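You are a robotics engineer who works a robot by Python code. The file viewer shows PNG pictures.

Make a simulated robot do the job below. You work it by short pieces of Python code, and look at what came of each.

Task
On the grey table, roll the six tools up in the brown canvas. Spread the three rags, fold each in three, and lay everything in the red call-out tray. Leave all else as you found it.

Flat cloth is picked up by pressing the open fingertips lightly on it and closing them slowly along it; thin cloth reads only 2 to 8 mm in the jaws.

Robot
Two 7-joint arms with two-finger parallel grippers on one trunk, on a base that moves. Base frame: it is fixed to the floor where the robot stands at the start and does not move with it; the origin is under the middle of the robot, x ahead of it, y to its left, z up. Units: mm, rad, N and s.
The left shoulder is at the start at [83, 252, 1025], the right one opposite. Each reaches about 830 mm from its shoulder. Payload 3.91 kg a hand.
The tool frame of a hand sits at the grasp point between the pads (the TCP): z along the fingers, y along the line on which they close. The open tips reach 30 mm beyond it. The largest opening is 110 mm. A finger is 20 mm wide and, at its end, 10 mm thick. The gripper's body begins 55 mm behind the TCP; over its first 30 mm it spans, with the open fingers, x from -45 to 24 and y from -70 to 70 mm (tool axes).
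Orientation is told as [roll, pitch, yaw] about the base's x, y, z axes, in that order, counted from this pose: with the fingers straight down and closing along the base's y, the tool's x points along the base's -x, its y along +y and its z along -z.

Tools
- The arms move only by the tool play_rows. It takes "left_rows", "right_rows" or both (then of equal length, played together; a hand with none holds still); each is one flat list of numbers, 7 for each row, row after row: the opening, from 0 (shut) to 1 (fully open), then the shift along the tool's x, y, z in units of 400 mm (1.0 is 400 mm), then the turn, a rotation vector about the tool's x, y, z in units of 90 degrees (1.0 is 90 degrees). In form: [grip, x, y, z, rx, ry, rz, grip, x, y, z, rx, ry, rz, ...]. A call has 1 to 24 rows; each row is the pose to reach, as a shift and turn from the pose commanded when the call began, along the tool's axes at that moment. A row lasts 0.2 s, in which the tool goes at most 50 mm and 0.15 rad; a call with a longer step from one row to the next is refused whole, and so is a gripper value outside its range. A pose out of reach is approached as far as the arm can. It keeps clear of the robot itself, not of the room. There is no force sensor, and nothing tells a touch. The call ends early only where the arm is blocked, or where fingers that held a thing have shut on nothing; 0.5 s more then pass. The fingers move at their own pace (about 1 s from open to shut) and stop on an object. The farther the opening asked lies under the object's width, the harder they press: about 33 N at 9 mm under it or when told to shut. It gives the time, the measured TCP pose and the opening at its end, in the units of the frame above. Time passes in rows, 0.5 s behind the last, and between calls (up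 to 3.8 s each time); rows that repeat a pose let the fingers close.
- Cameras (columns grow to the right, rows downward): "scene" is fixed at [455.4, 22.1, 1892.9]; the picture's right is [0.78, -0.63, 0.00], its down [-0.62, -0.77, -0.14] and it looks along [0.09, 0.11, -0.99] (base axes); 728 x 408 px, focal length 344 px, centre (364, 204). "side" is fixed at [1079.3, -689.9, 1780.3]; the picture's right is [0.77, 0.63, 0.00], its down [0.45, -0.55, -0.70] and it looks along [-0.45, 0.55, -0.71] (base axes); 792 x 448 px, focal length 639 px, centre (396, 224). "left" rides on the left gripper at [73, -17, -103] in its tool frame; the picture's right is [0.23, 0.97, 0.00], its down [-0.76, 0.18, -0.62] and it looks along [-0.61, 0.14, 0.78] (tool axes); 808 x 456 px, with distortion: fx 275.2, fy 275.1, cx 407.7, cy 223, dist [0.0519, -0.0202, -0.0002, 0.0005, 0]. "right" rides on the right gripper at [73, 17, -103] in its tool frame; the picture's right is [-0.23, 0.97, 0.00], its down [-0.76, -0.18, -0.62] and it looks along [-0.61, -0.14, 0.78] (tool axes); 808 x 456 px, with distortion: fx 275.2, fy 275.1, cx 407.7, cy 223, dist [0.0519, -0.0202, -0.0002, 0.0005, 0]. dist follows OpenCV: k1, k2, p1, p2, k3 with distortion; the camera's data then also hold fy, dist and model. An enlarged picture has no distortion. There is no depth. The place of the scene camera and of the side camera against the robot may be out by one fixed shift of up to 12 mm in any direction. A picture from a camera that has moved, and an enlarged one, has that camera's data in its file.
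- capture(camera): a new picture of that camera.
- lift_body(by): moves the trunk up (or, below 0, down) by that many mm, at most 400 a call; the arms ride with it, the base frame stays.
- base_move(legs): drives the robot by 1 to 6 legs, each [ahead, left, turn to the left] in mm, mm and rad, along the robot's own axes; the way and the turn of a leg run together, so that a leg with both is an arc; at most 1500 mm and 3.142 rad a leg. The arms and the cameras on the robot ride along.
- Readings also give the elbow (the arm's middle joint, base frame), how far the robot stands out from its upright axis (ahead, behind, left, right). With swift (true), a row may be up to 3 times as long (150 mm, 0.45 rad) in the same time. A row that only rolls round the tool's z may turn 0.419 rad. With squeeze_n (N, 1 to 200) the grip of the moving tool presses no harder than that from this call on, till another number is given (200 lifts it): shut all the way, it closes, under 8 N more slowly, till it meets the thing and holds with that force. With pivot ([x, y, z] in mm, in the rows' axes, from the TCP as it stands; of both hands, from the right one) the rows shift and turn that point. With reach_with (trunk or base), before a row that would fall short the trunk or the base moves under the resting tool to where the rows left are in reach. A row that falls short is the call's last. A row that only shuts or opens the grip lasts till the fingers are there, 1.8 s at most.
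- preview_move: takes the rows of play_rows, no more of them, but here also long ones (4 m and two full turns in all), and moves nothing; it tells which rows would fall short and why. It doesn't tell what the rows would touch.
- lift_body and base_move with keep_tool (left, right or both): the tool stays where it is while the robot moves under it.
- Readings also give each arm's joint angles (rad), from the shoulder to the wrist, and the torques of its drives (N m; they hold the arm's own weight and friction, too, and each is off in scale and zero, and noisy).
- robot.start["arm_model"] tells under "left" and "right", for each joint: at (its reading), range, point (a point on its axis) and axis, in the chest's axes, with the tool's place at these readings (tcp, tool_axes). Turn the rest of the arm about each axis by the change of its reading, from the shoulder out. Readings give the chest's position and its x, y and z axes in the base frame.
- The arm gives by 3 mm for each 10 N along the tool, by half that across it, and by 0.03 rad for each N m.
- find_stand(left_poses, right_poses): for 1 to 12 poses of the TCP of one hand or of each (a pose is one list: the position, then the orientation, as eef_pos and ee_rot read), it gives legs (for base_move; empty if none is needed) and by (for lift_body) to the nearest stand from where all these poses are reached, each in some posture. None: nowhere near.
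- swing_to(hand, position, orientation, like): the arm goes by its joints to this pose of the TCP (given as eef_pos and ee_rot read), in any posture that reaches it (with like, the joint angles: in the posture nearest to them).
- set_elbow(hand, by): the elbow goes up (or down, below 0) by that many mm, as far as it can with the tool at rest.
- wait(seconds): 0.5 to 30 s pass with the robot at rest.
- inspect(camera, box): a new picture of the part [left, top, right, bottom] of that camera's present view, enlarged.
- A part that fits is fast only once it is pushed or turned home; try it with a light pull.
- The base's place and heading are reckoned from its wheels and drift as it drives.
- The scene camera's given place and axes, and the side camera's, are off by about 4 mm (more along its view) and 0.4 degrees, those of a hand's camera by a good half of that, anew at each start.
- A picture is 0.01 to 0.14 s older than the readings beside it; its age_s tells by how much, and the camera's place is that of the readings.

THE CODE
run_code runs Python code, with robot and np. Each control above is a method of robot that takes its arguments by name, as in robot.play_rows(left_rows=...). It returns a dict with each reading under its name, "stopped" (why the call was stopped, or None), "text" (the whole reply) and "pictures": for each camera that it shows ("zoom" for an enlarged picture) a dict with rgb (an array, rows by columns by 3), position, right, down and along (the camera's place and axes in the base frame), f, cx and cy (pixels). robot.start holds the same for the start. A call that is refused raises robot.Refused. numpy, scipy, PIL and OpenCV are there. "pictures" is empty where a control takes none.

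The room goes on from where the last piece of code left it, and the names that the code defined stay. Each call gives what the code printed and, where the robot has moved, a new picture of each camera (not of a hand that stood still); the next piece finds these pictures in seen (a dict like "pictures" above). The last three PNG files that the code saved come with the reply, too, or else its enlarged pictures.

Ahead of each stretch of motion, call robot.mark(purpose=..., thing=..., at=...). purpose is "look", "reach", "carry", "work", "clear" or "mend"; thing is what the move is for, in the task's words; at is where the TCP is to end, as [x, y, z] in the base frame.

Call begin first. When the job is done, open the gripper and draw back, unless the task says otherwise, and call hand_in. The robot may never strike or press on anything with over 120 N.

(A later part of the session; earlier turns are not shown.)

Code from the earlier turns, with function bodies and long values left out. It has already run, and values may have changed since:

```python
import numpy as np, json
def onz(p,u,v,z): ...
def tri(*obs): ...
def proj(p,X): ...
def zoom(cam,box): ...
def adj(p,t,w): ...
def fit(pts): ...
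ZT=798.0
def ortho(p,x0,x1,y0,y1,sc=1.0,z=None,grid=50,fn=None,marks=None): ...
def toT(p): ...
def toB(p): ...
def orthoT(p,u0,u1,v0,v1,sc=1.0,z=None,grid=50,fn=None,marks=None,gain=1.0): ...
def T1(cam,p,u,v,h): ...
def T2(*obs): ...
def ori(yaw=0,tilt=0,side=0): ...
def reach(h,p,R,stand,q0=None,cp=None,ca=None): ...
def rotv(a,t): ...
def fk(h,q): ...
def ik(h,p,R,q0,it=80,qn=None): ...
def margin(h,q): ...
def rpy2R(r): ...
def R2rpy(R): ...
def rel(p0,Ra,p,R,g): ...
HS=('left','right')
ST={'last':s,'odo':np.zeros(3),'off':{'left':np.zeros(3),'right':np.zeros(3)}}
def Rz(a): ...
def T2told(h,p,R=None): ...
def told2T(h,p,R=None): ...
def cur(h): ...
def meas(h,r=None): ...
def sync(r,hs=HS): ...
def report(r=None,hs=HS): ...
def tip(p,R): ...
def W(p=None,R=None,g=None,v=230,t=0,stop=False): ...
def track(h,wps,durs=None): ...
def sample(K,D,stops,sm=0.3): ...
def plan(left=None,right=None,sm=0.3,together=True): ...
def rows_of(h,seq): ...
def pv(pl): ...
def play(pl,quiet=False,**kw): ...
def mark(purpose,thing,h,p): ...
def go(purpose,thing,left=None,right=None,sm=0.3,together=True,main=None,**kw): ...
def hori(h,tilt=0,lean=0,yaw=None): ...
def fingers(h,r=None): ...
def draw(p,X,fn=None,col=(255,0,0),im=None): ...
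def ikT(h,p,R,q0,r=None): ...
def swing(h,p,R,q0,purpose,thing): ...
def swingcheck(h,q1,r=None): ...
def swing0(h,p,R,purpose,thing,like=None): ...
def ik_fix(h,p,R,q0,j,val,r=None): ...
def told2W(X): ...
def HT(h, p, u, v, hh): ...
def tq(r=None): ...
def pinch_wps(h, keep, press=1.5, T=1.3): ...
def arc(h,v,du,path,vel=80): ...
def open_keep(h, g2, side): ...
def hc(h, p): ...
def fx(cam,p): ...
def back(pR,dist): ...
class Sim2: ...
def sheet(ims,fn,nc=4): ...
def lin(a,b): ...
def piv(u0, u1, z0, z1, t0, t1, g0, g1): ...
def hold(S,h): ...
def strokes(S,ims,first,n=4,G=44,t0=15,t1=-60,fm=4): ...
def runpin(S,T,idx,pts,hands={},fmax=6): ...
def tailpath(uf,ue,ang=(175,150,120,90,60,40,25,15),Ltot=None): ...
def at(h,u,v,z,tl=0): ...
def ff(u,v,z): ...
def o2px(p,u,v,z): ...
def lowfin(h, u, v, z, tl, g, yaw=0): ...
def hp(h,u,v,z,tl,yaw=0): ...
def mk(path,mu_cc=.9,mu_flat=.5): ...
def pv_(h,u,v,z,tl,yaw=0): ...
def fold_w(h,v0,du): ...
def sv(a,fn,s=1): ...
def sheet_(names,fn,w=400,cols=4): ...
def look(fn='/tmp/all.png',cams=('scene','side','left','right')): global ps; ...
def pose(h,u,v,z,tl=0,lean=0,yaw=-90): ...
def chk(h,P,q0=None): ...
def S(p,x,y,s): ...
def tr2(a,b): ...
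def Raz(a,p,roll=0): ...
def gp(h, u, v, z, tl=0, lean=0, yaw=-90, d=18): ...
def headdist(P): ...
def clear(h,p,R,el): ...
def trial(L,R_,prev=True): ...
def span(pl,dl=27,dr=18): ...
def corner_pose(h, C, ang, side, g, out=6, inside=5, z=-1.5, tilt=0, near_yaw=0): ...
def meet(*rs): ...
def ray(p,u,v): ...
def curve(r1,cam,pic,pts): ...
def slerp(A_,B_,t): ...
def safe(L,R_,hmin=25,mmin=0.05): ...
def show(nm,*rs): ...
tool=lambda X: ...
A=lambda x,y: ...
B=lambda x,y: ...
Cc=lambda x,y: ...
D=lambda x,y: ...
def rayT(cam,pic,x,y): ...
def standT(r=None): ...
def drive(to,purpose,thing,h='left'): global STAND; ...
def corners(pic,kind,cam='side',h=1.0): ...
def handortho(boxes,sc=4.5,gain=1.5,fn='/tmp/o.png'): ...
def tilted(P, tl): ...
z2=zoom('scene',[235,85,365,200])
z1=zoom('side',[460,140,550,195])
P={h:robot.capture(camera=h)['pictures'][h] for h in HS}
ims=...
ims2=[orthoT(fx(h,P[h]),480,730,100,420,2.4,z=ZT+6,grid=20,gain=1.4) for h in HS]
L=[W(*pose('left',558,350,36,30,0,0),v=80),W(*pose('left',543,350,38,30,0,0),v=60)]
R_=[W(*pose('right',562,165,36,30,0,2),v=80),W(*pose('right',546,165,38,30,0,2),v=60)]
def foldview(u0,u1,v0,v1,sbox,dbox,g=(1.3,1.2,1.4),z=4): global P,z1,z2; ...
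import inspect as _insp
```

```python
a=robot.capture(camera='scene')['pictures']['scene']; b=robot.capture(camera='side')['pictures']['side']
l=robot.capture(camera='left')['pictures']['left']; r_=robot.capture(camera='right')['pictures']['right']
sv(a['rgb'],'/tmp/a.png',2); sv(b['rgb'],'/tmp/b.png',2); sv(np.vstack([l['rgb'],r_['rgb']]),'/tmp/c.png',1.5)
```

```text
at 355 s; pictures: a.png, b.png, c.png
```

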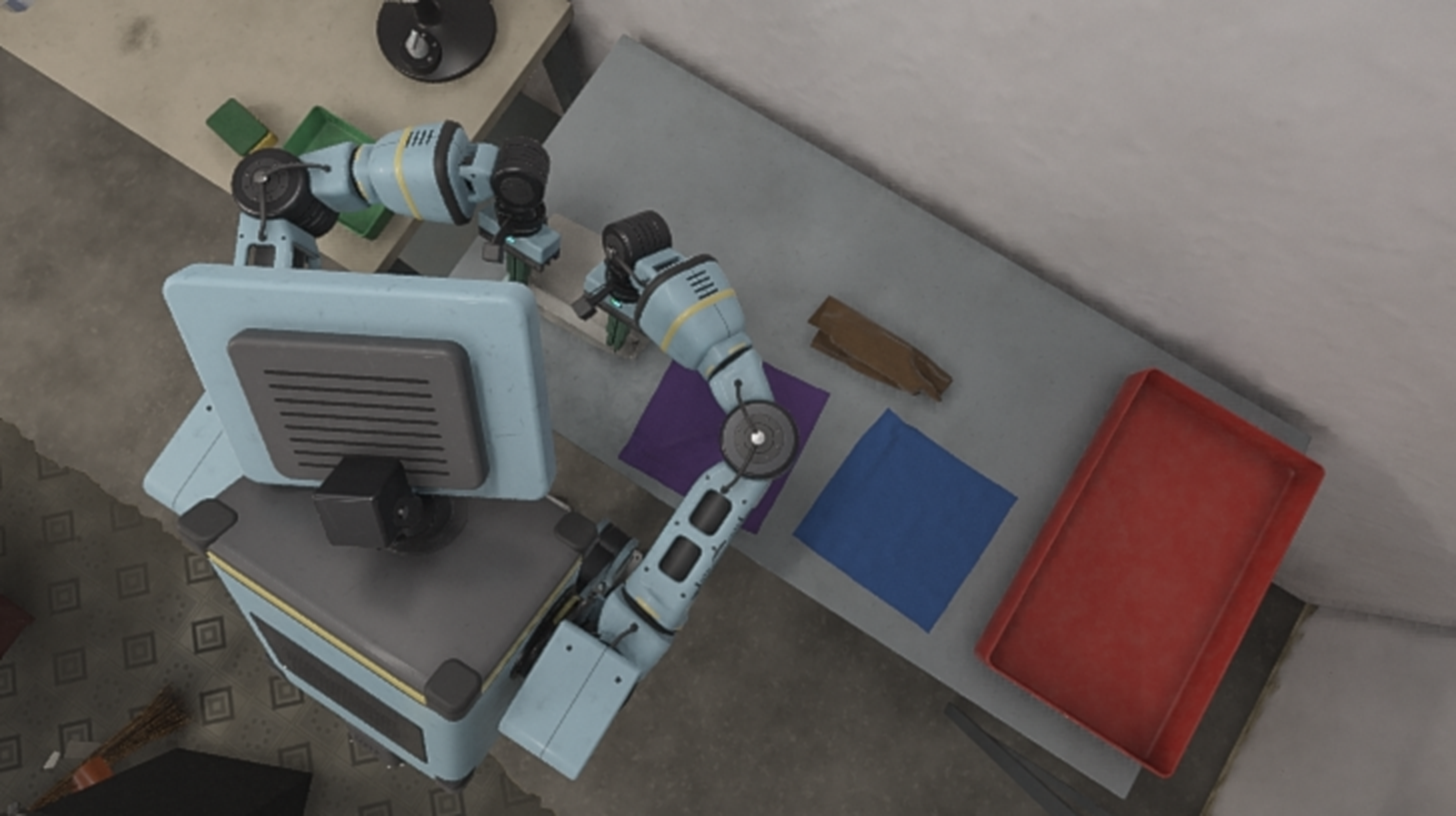

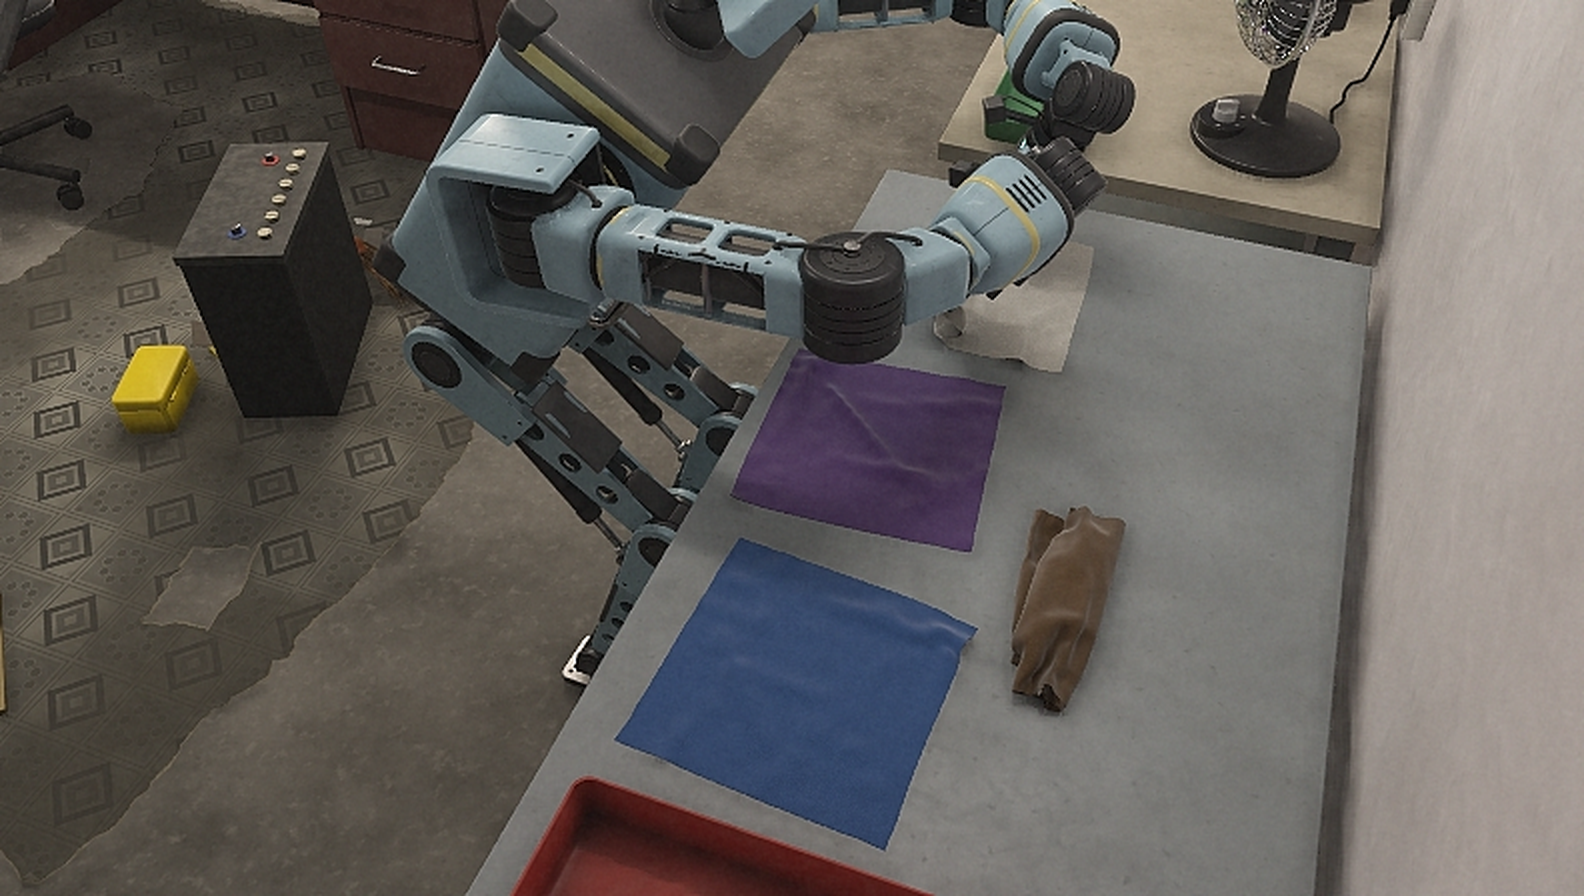

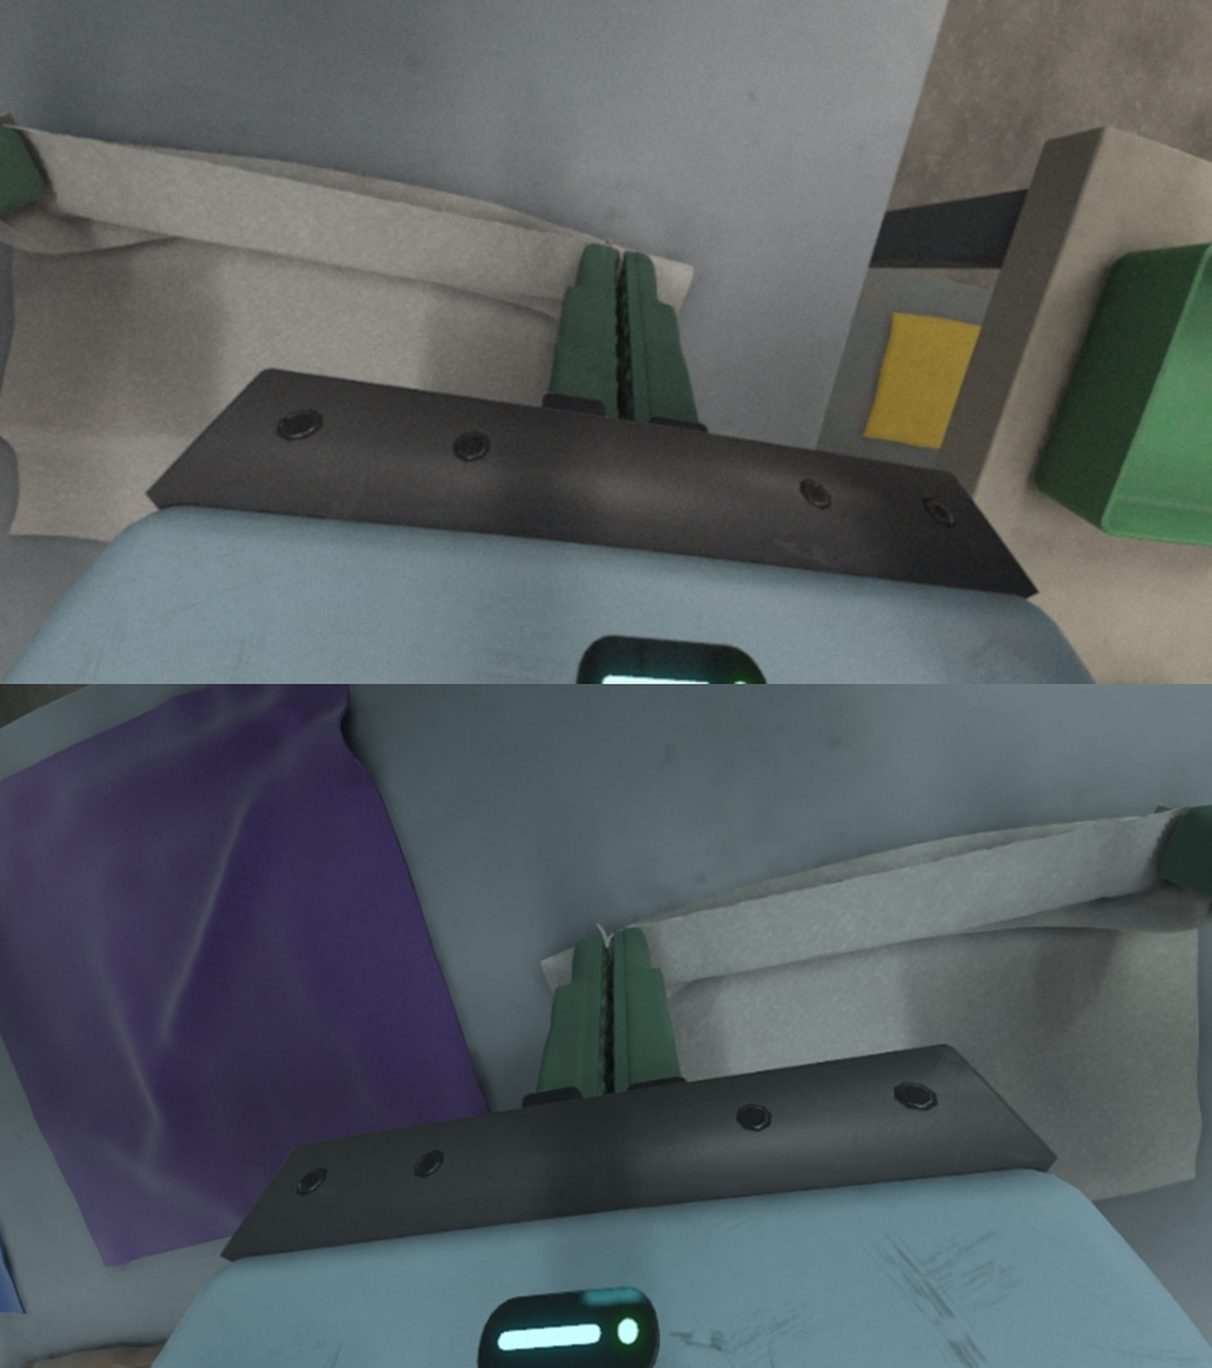

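```python
L=[W(*pose('left',546,350,40,30,0,0),g=26,t=0.8),W(*pose('left',580,352,72,24,0,0),g=26,v=110),W(*pose('left',672,366,70,0,0,0),g=31,v=170)]
R_=[W(*pose('right',549,165,40,30,0,0),g=26,t=0.8),W(*pose('right',583,163,72,24,0,0),g=26,v=110),W(*pose('right',686,156,70,0,0,0),g=31,v=170)]
safe(L,R_)
r=go('clear','white rag',L,R_)
foldview(480,740,90,430,(250,80,370,190),(440,90,580,210))
```

```text
left margin (0.27, 6) head (224, 7) err 0
right margin (0.36, 6) head (148, 7) err 0
t=357.5 left at [671.9 367.2 898.3] err [-0.1  1.2  0.3] rot 0.004 grip 31.2 q [ 2.34  0.62 -1.63  1.54  1.71 -1.61  0.9 ] (0.39, 6) elb [ 459.  589. 1072.]
t=357.5 right at [686.3 156.8 898. ] err [0.3 0.8 0. ] rot 0.003 grip 31.4 q [ 2.38  0.13 -1.69  1.22 -1.35  1.55 -2.04] (0.46, 6) elb [ 521. -104. 1087.]
at 357 s; pictures: scene, right, left, side, o.png, z1.png
```

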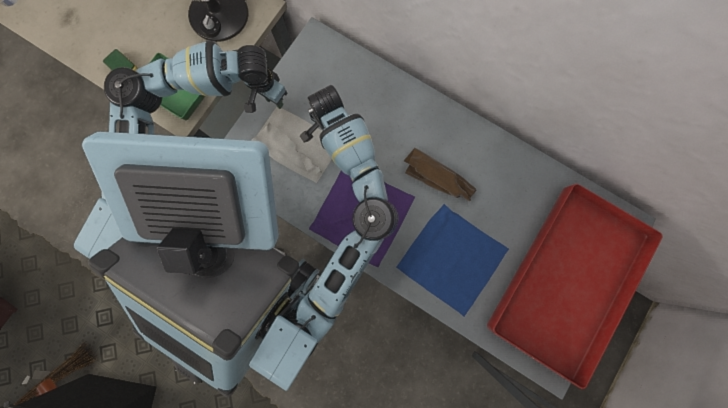

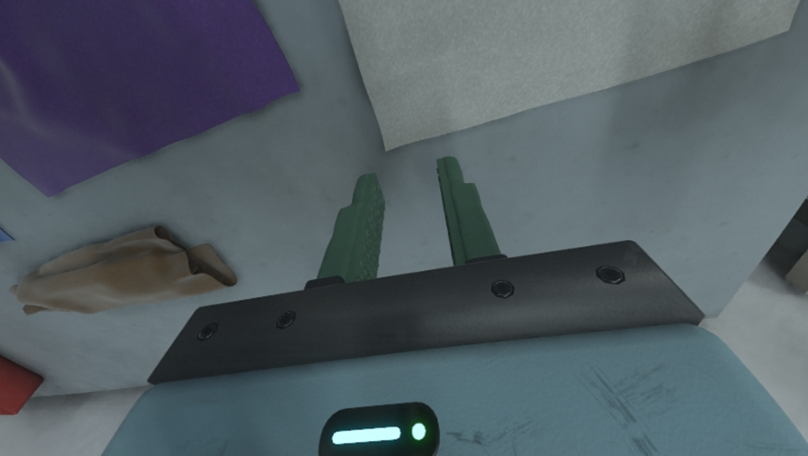

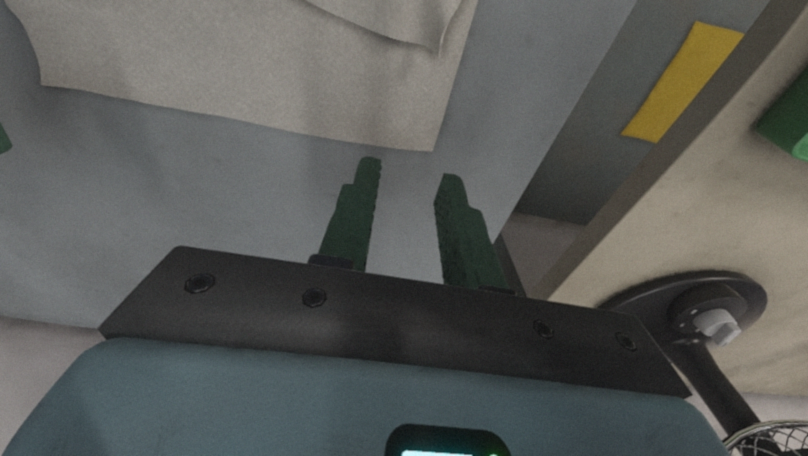

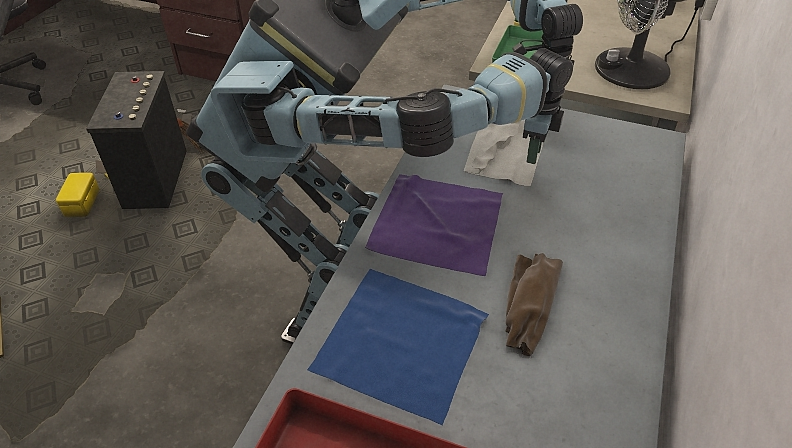

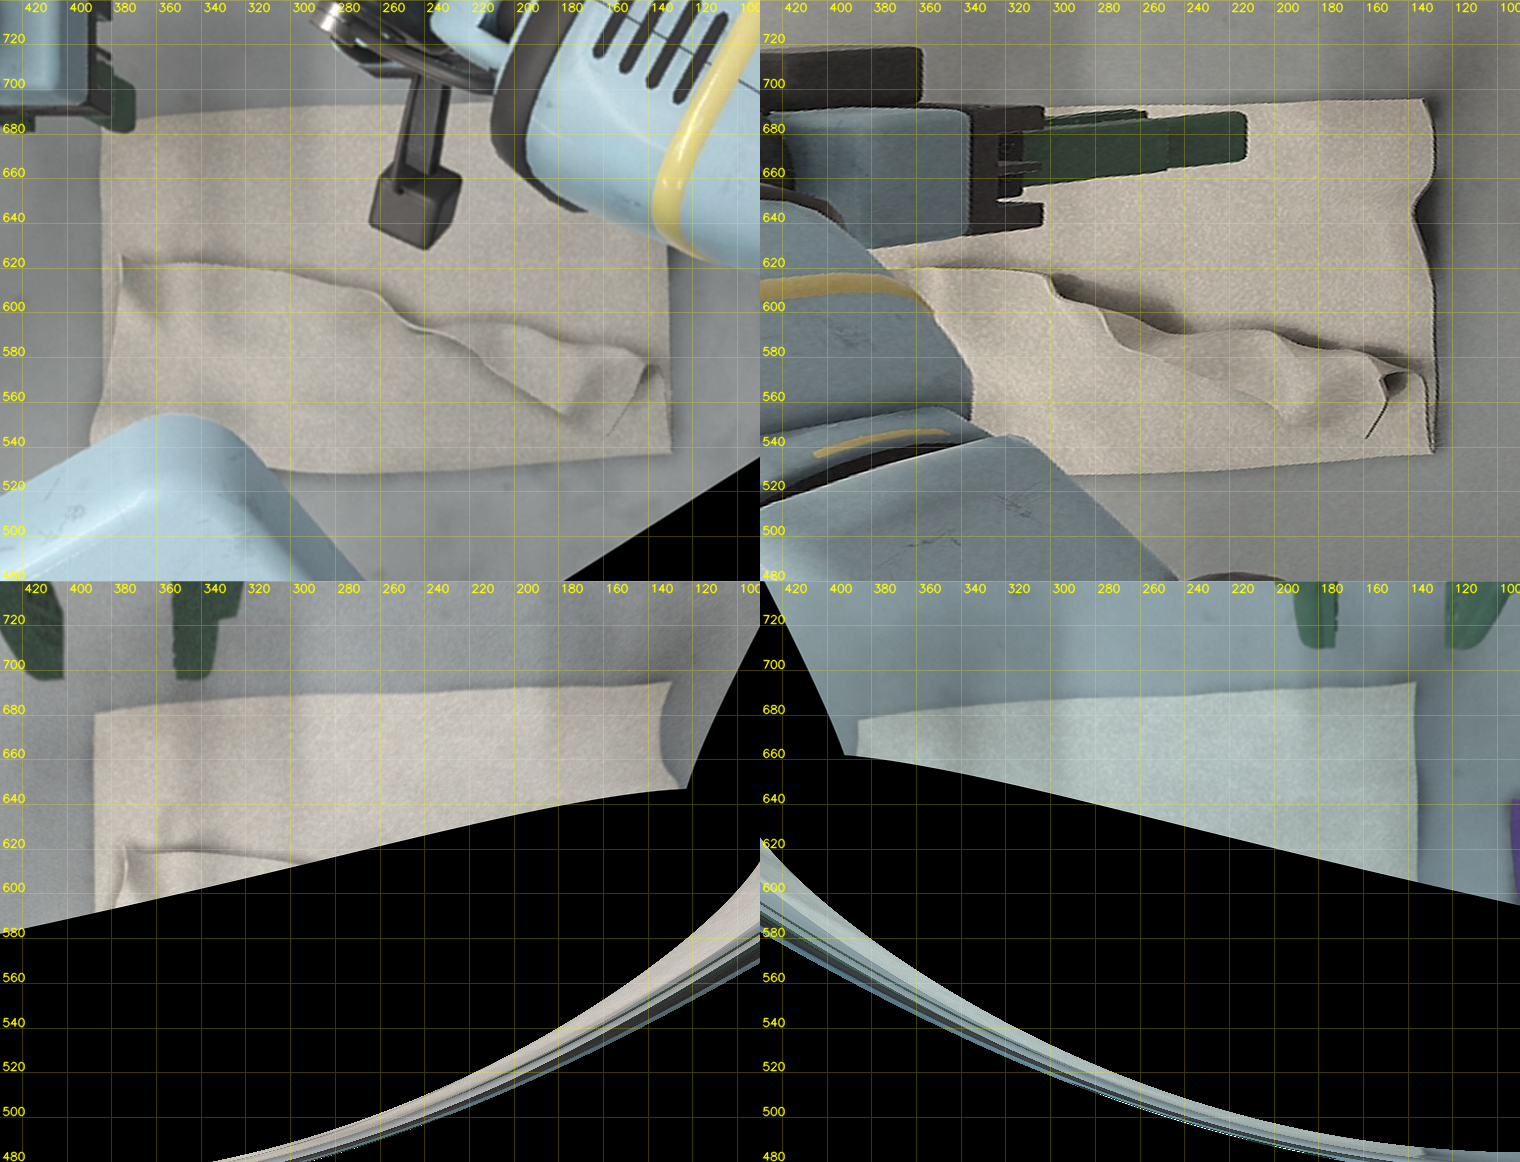

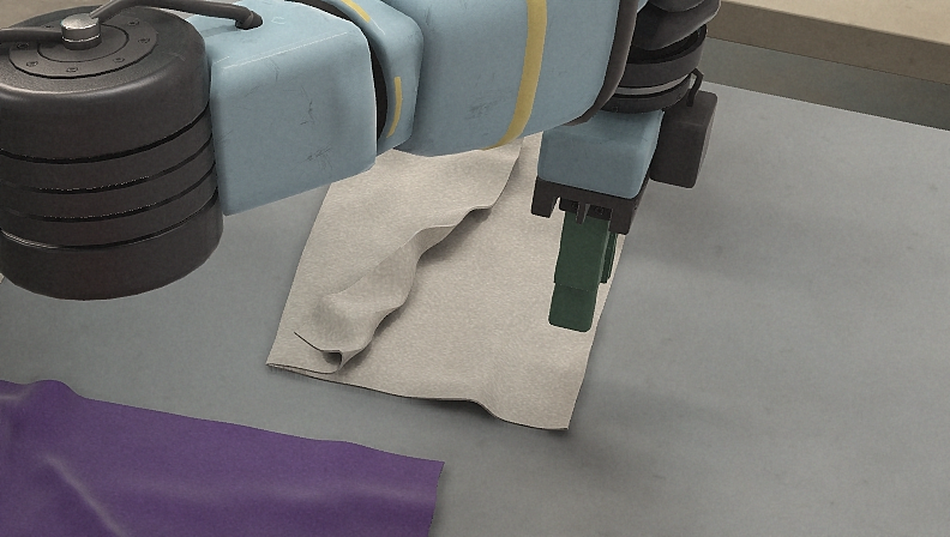

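```python
z1=zoom('side',(455,130,535,190)); z2=zoom('scene',(285,140,345,190))
sv(np.clip(z1['rgb']*1.3,0,255),'/tmp/z1.png',1.6); sv(np.clip(z2['rgb']*1.4,0,255),'/tmp/z2.png',1.6)
print(z1['rgb'].shape,z2['rgb'].shape)
```

```text
(448, 792, 3) (408, 728, 3)
at 357 s; pictures: z1.png, z2.png
```

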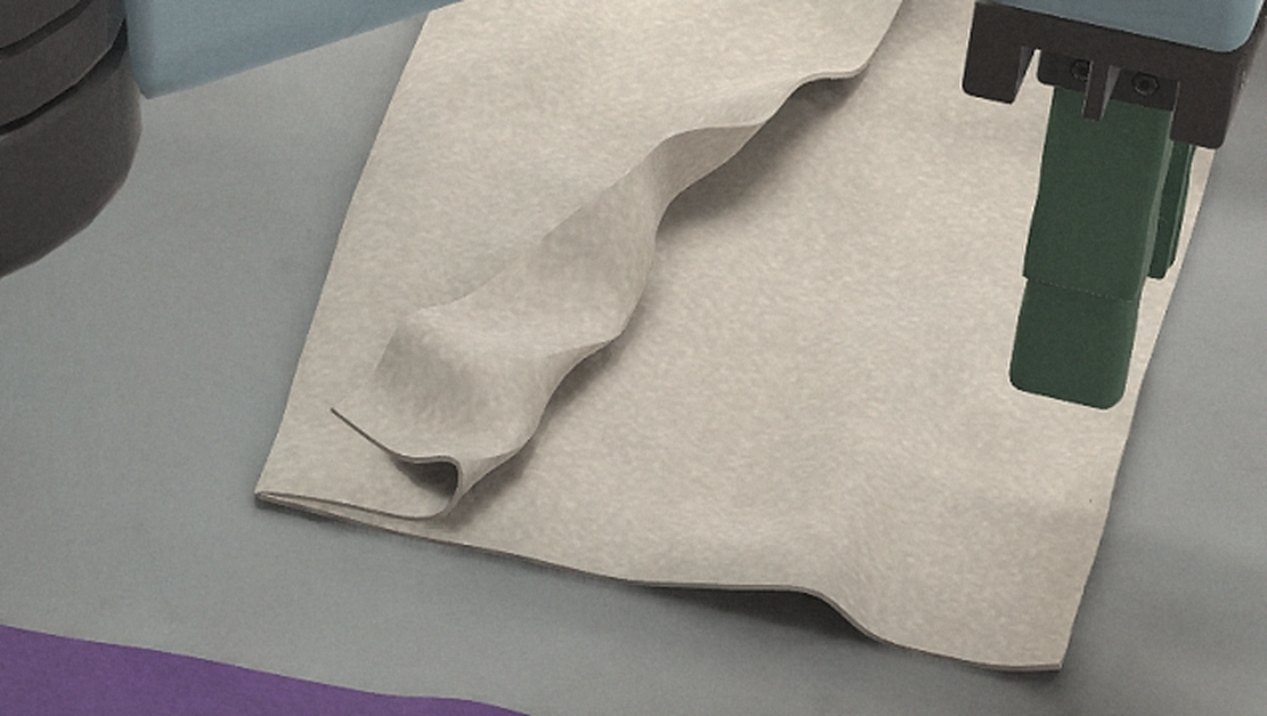

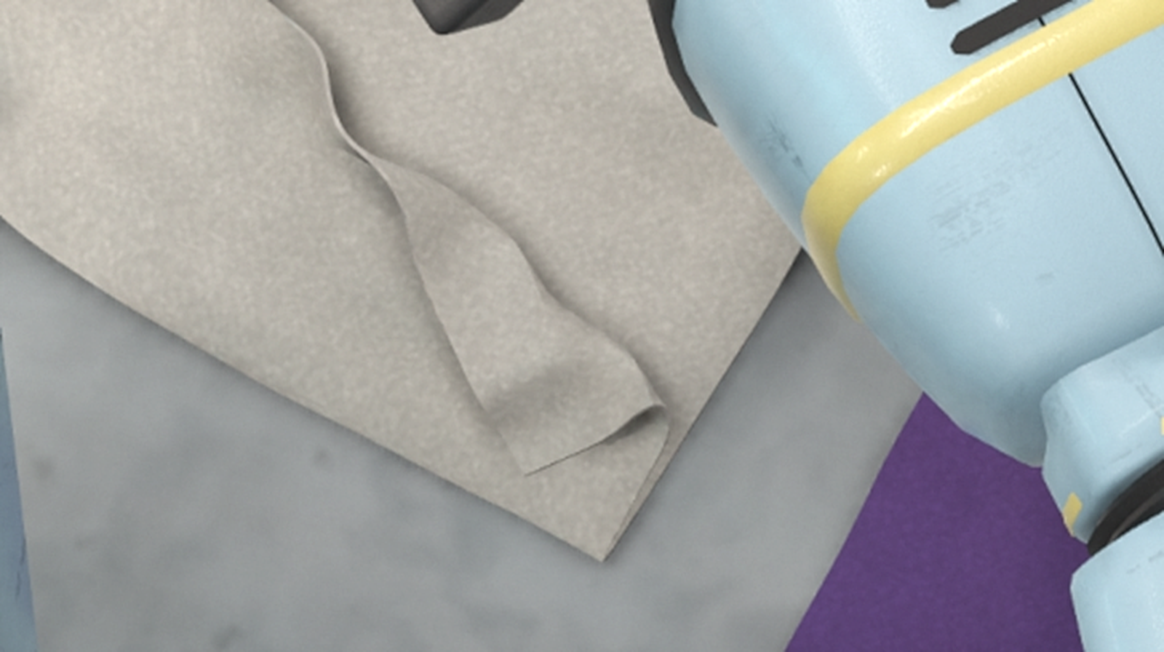

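```python
for nm,a,b in [('corner',(332,408),(527,474)),('bump',(405,315),(488,415)),('loop',(456,460),(655,405)),('apex',(256,495),(604,561)),('mid',(668,138),(380,160))]:
    show(nm,rayT('side',z1,a[0]/1.6,a[1]/1.6),rayT('scene',z2,b[0]/1.6,b[1]/1.6))
```

```text
corner [545. 157.   6.] 0.3
bump [553. 170.  21.] 2.0
loop [575. 137.  17.] 0.4
apex [538. 129.   3.] 0.1
mid [590. 223.  36.] 2.5
at 357 s; pictures: none, as the robot has not moved
```

```python
P_=lambda u,v,z,tl=0: pose('right',u,v,z,tl,0,0)
R_=[W(*P_(560,186,55),v=200),W(*P_(533,188,28),v=120),W(*P_(534,188,6),v=60,stop=True),W(*P_(580,184,6),v=60),W(*P_(615,180,7),v=60),W(*P_(645,172,30),v=100),W(*P_(680,158,60),v=140)]
safe(None,R_)
r=go('mend','white rag',None,R_)
foldview(480,740,90,430,(250,80,370,190),(440,90,580,210))
```

```text
right margin (0.46, 6) head (120, 6) err 0
t=362.0 right at [679.3 158.7 888.1] err [-0.7  0.7  0.1] rot 0.004 grip 31.4 q [ 2.36  0.14 -1.7   1.26 -1.36  1.53 -2.01] (0.48, 6) elb [ 521. -107. 1083.]
at 362 s; pictures: scene, right, side, o.png, z1.png
```

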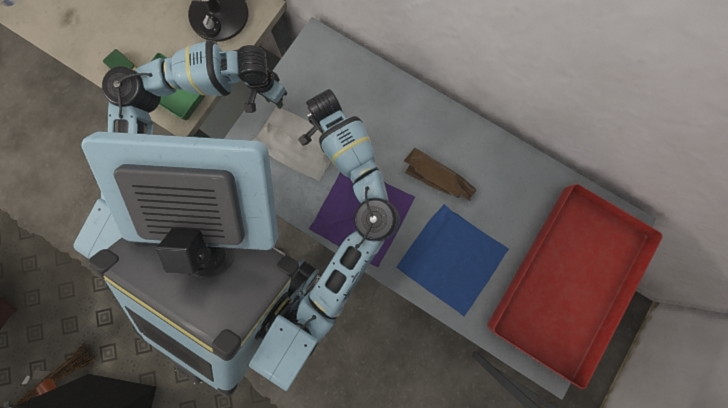

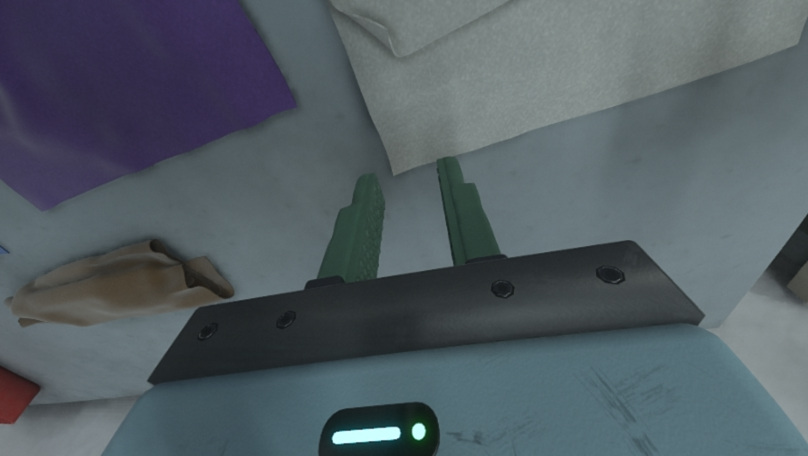

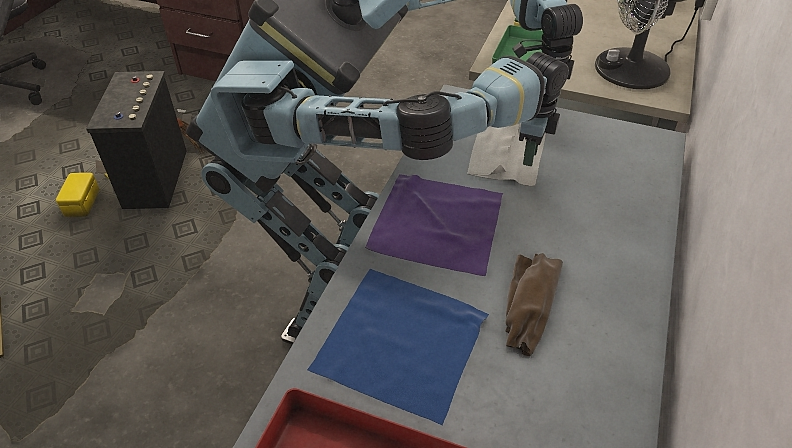

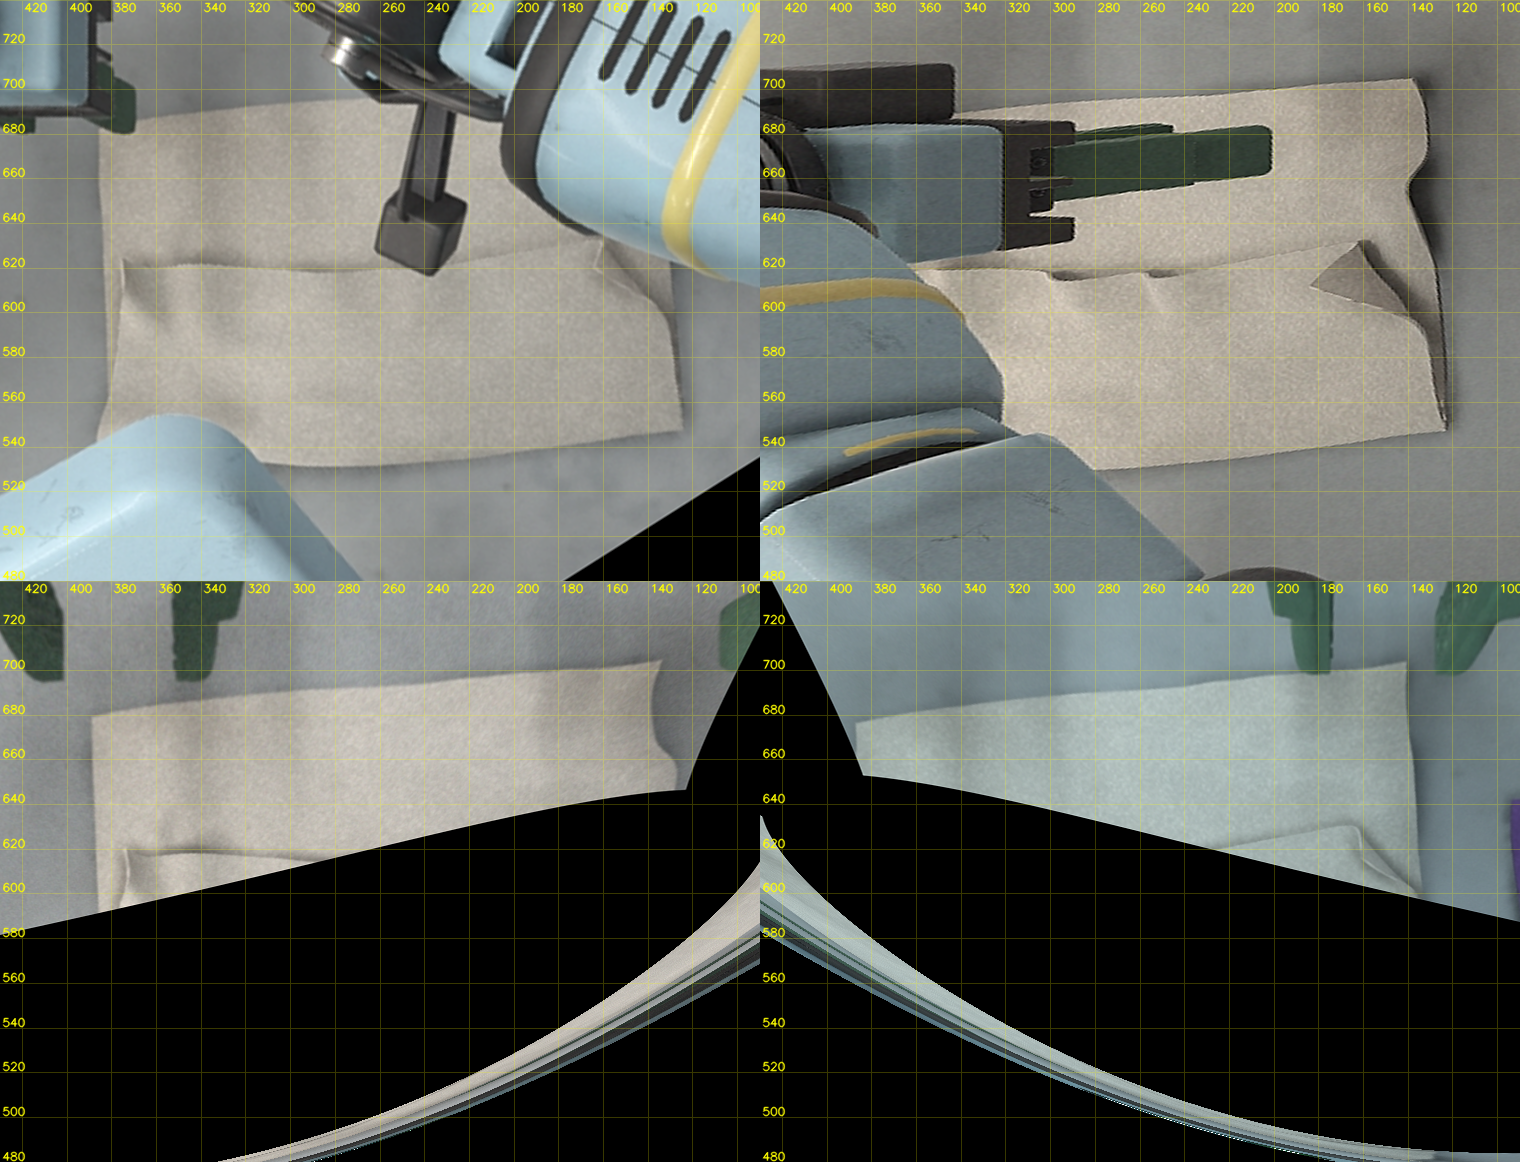

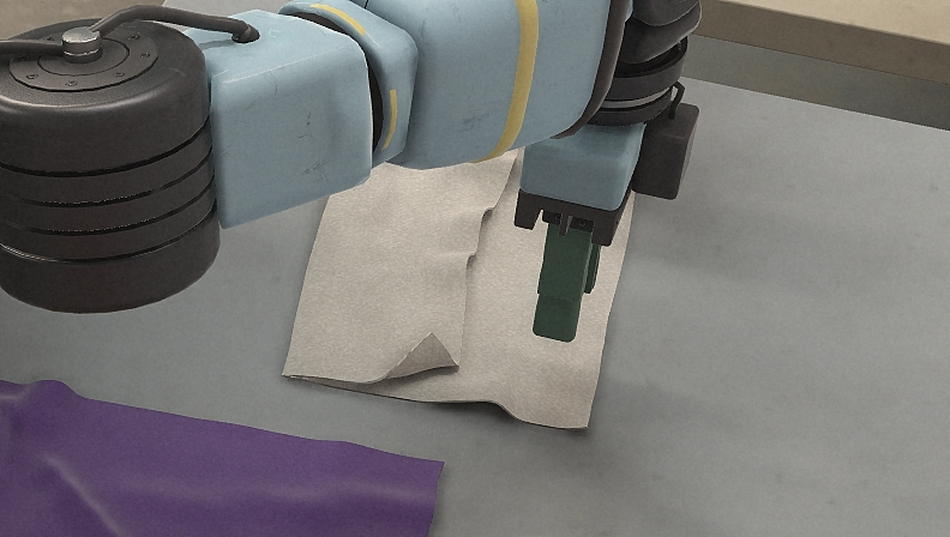

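```python
z1=zoom('side',(460,130,550,195)); z3=zoom('right',(300,0,500,112)); z2=zoom('scene',(290,135,350,185))
sv(np.clip(z1['rgb']*1.3,0,255),'/tmp/z1.png',1.5); sv(np.clip(z3['rgb']*1.5,0,255),'/tmp/z3.png',1.5); sv(np.clip(z2['rgb']*1.4,0,255),'/tmp/z2.png',1.5)
```

```text
at 362 s; pictures: z1.png, z3.png, z2.png
```

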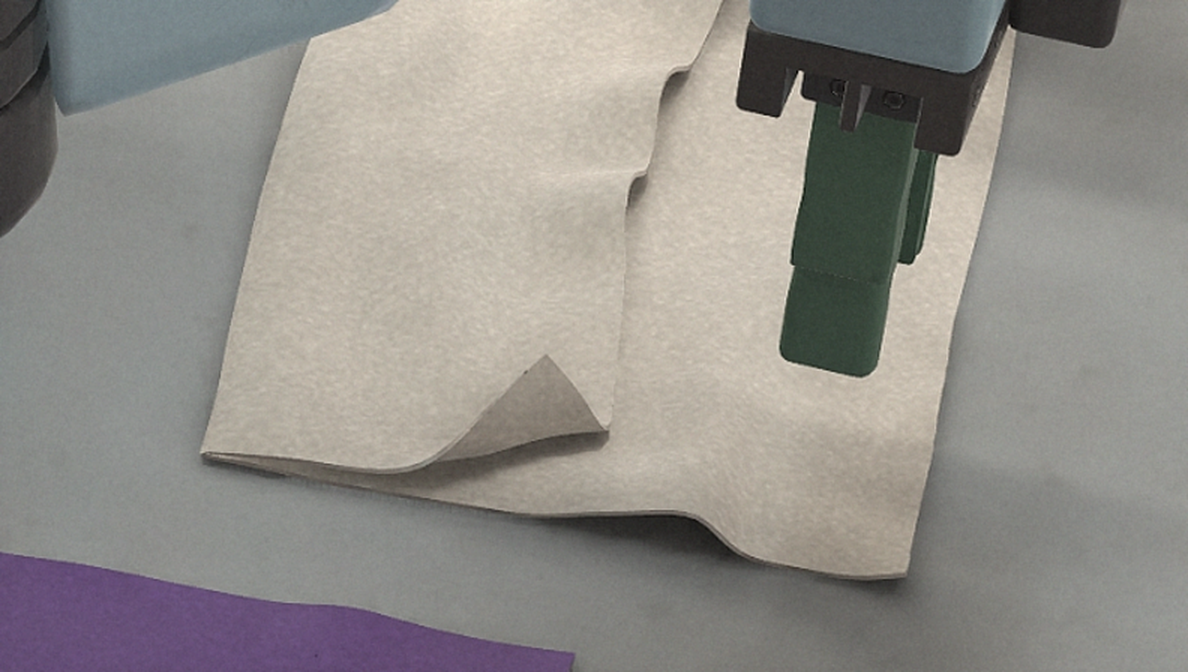

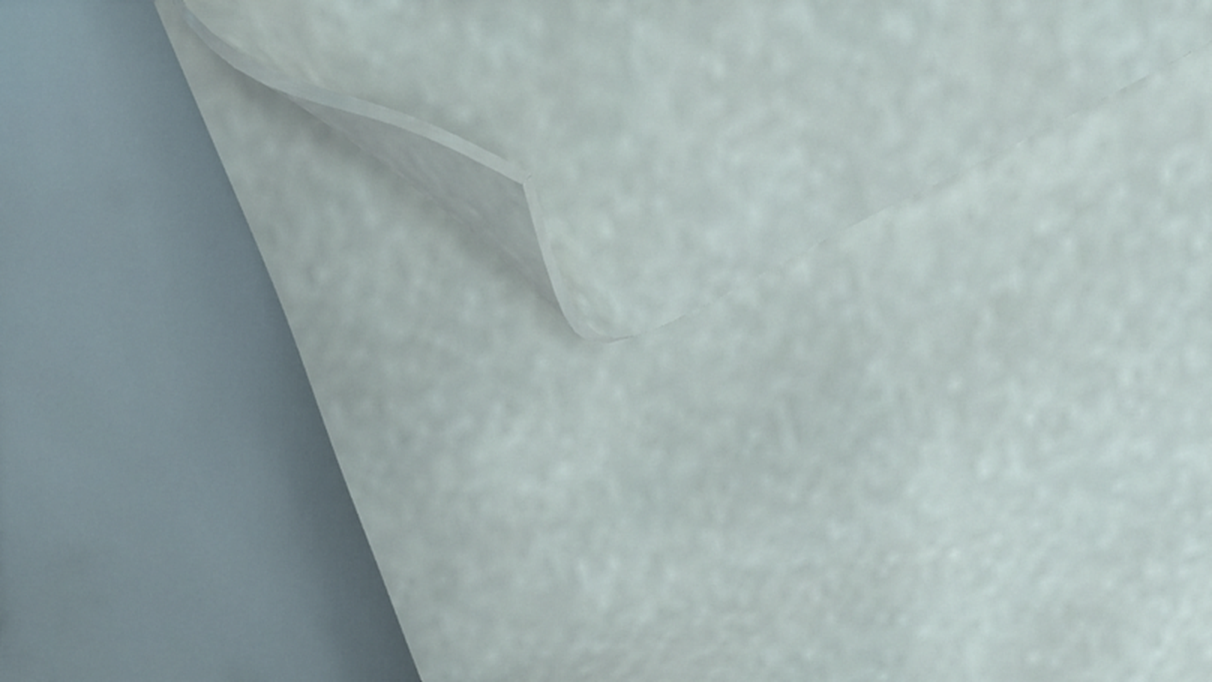

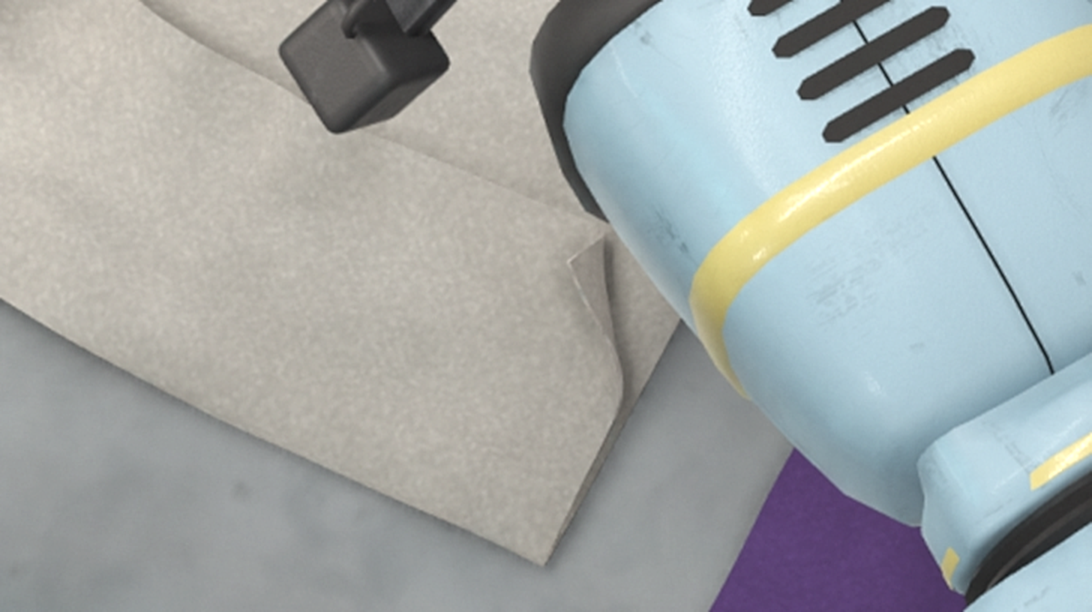

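```python
R_=[W(*P_(615,200,48),v=170),W(*P_(601,203,14),v=100),W(*P_(606,192,7),v=50),W(*P_(619,166,4.5),v=50),W(*P_(621,161,1.5),t=0.4,stop=True),W(*P_(630,160,25),v=90),W(*P_(690,158,50),v=140)]
safe(None,R_)
r=go('mend','white rag',None,R_)
foldview(480,740,90,430,(250,80,370,190),(440,90,580,210))
```

```text
right margin (0.48, 6) head (139, 6) err 0
t=366.0 right at [689.8 158.  878.6] err [-0.2 -0.   0.6] rot 0.005 grip 31.4 q [ 2.34  0.12 -1.7   1.21 -1.37  1.52 -2.05] (0.48, 6) elb [ 522. -102. 1076.]
at 366 s; pictures: scene, right, side, o.png, z1.png
```

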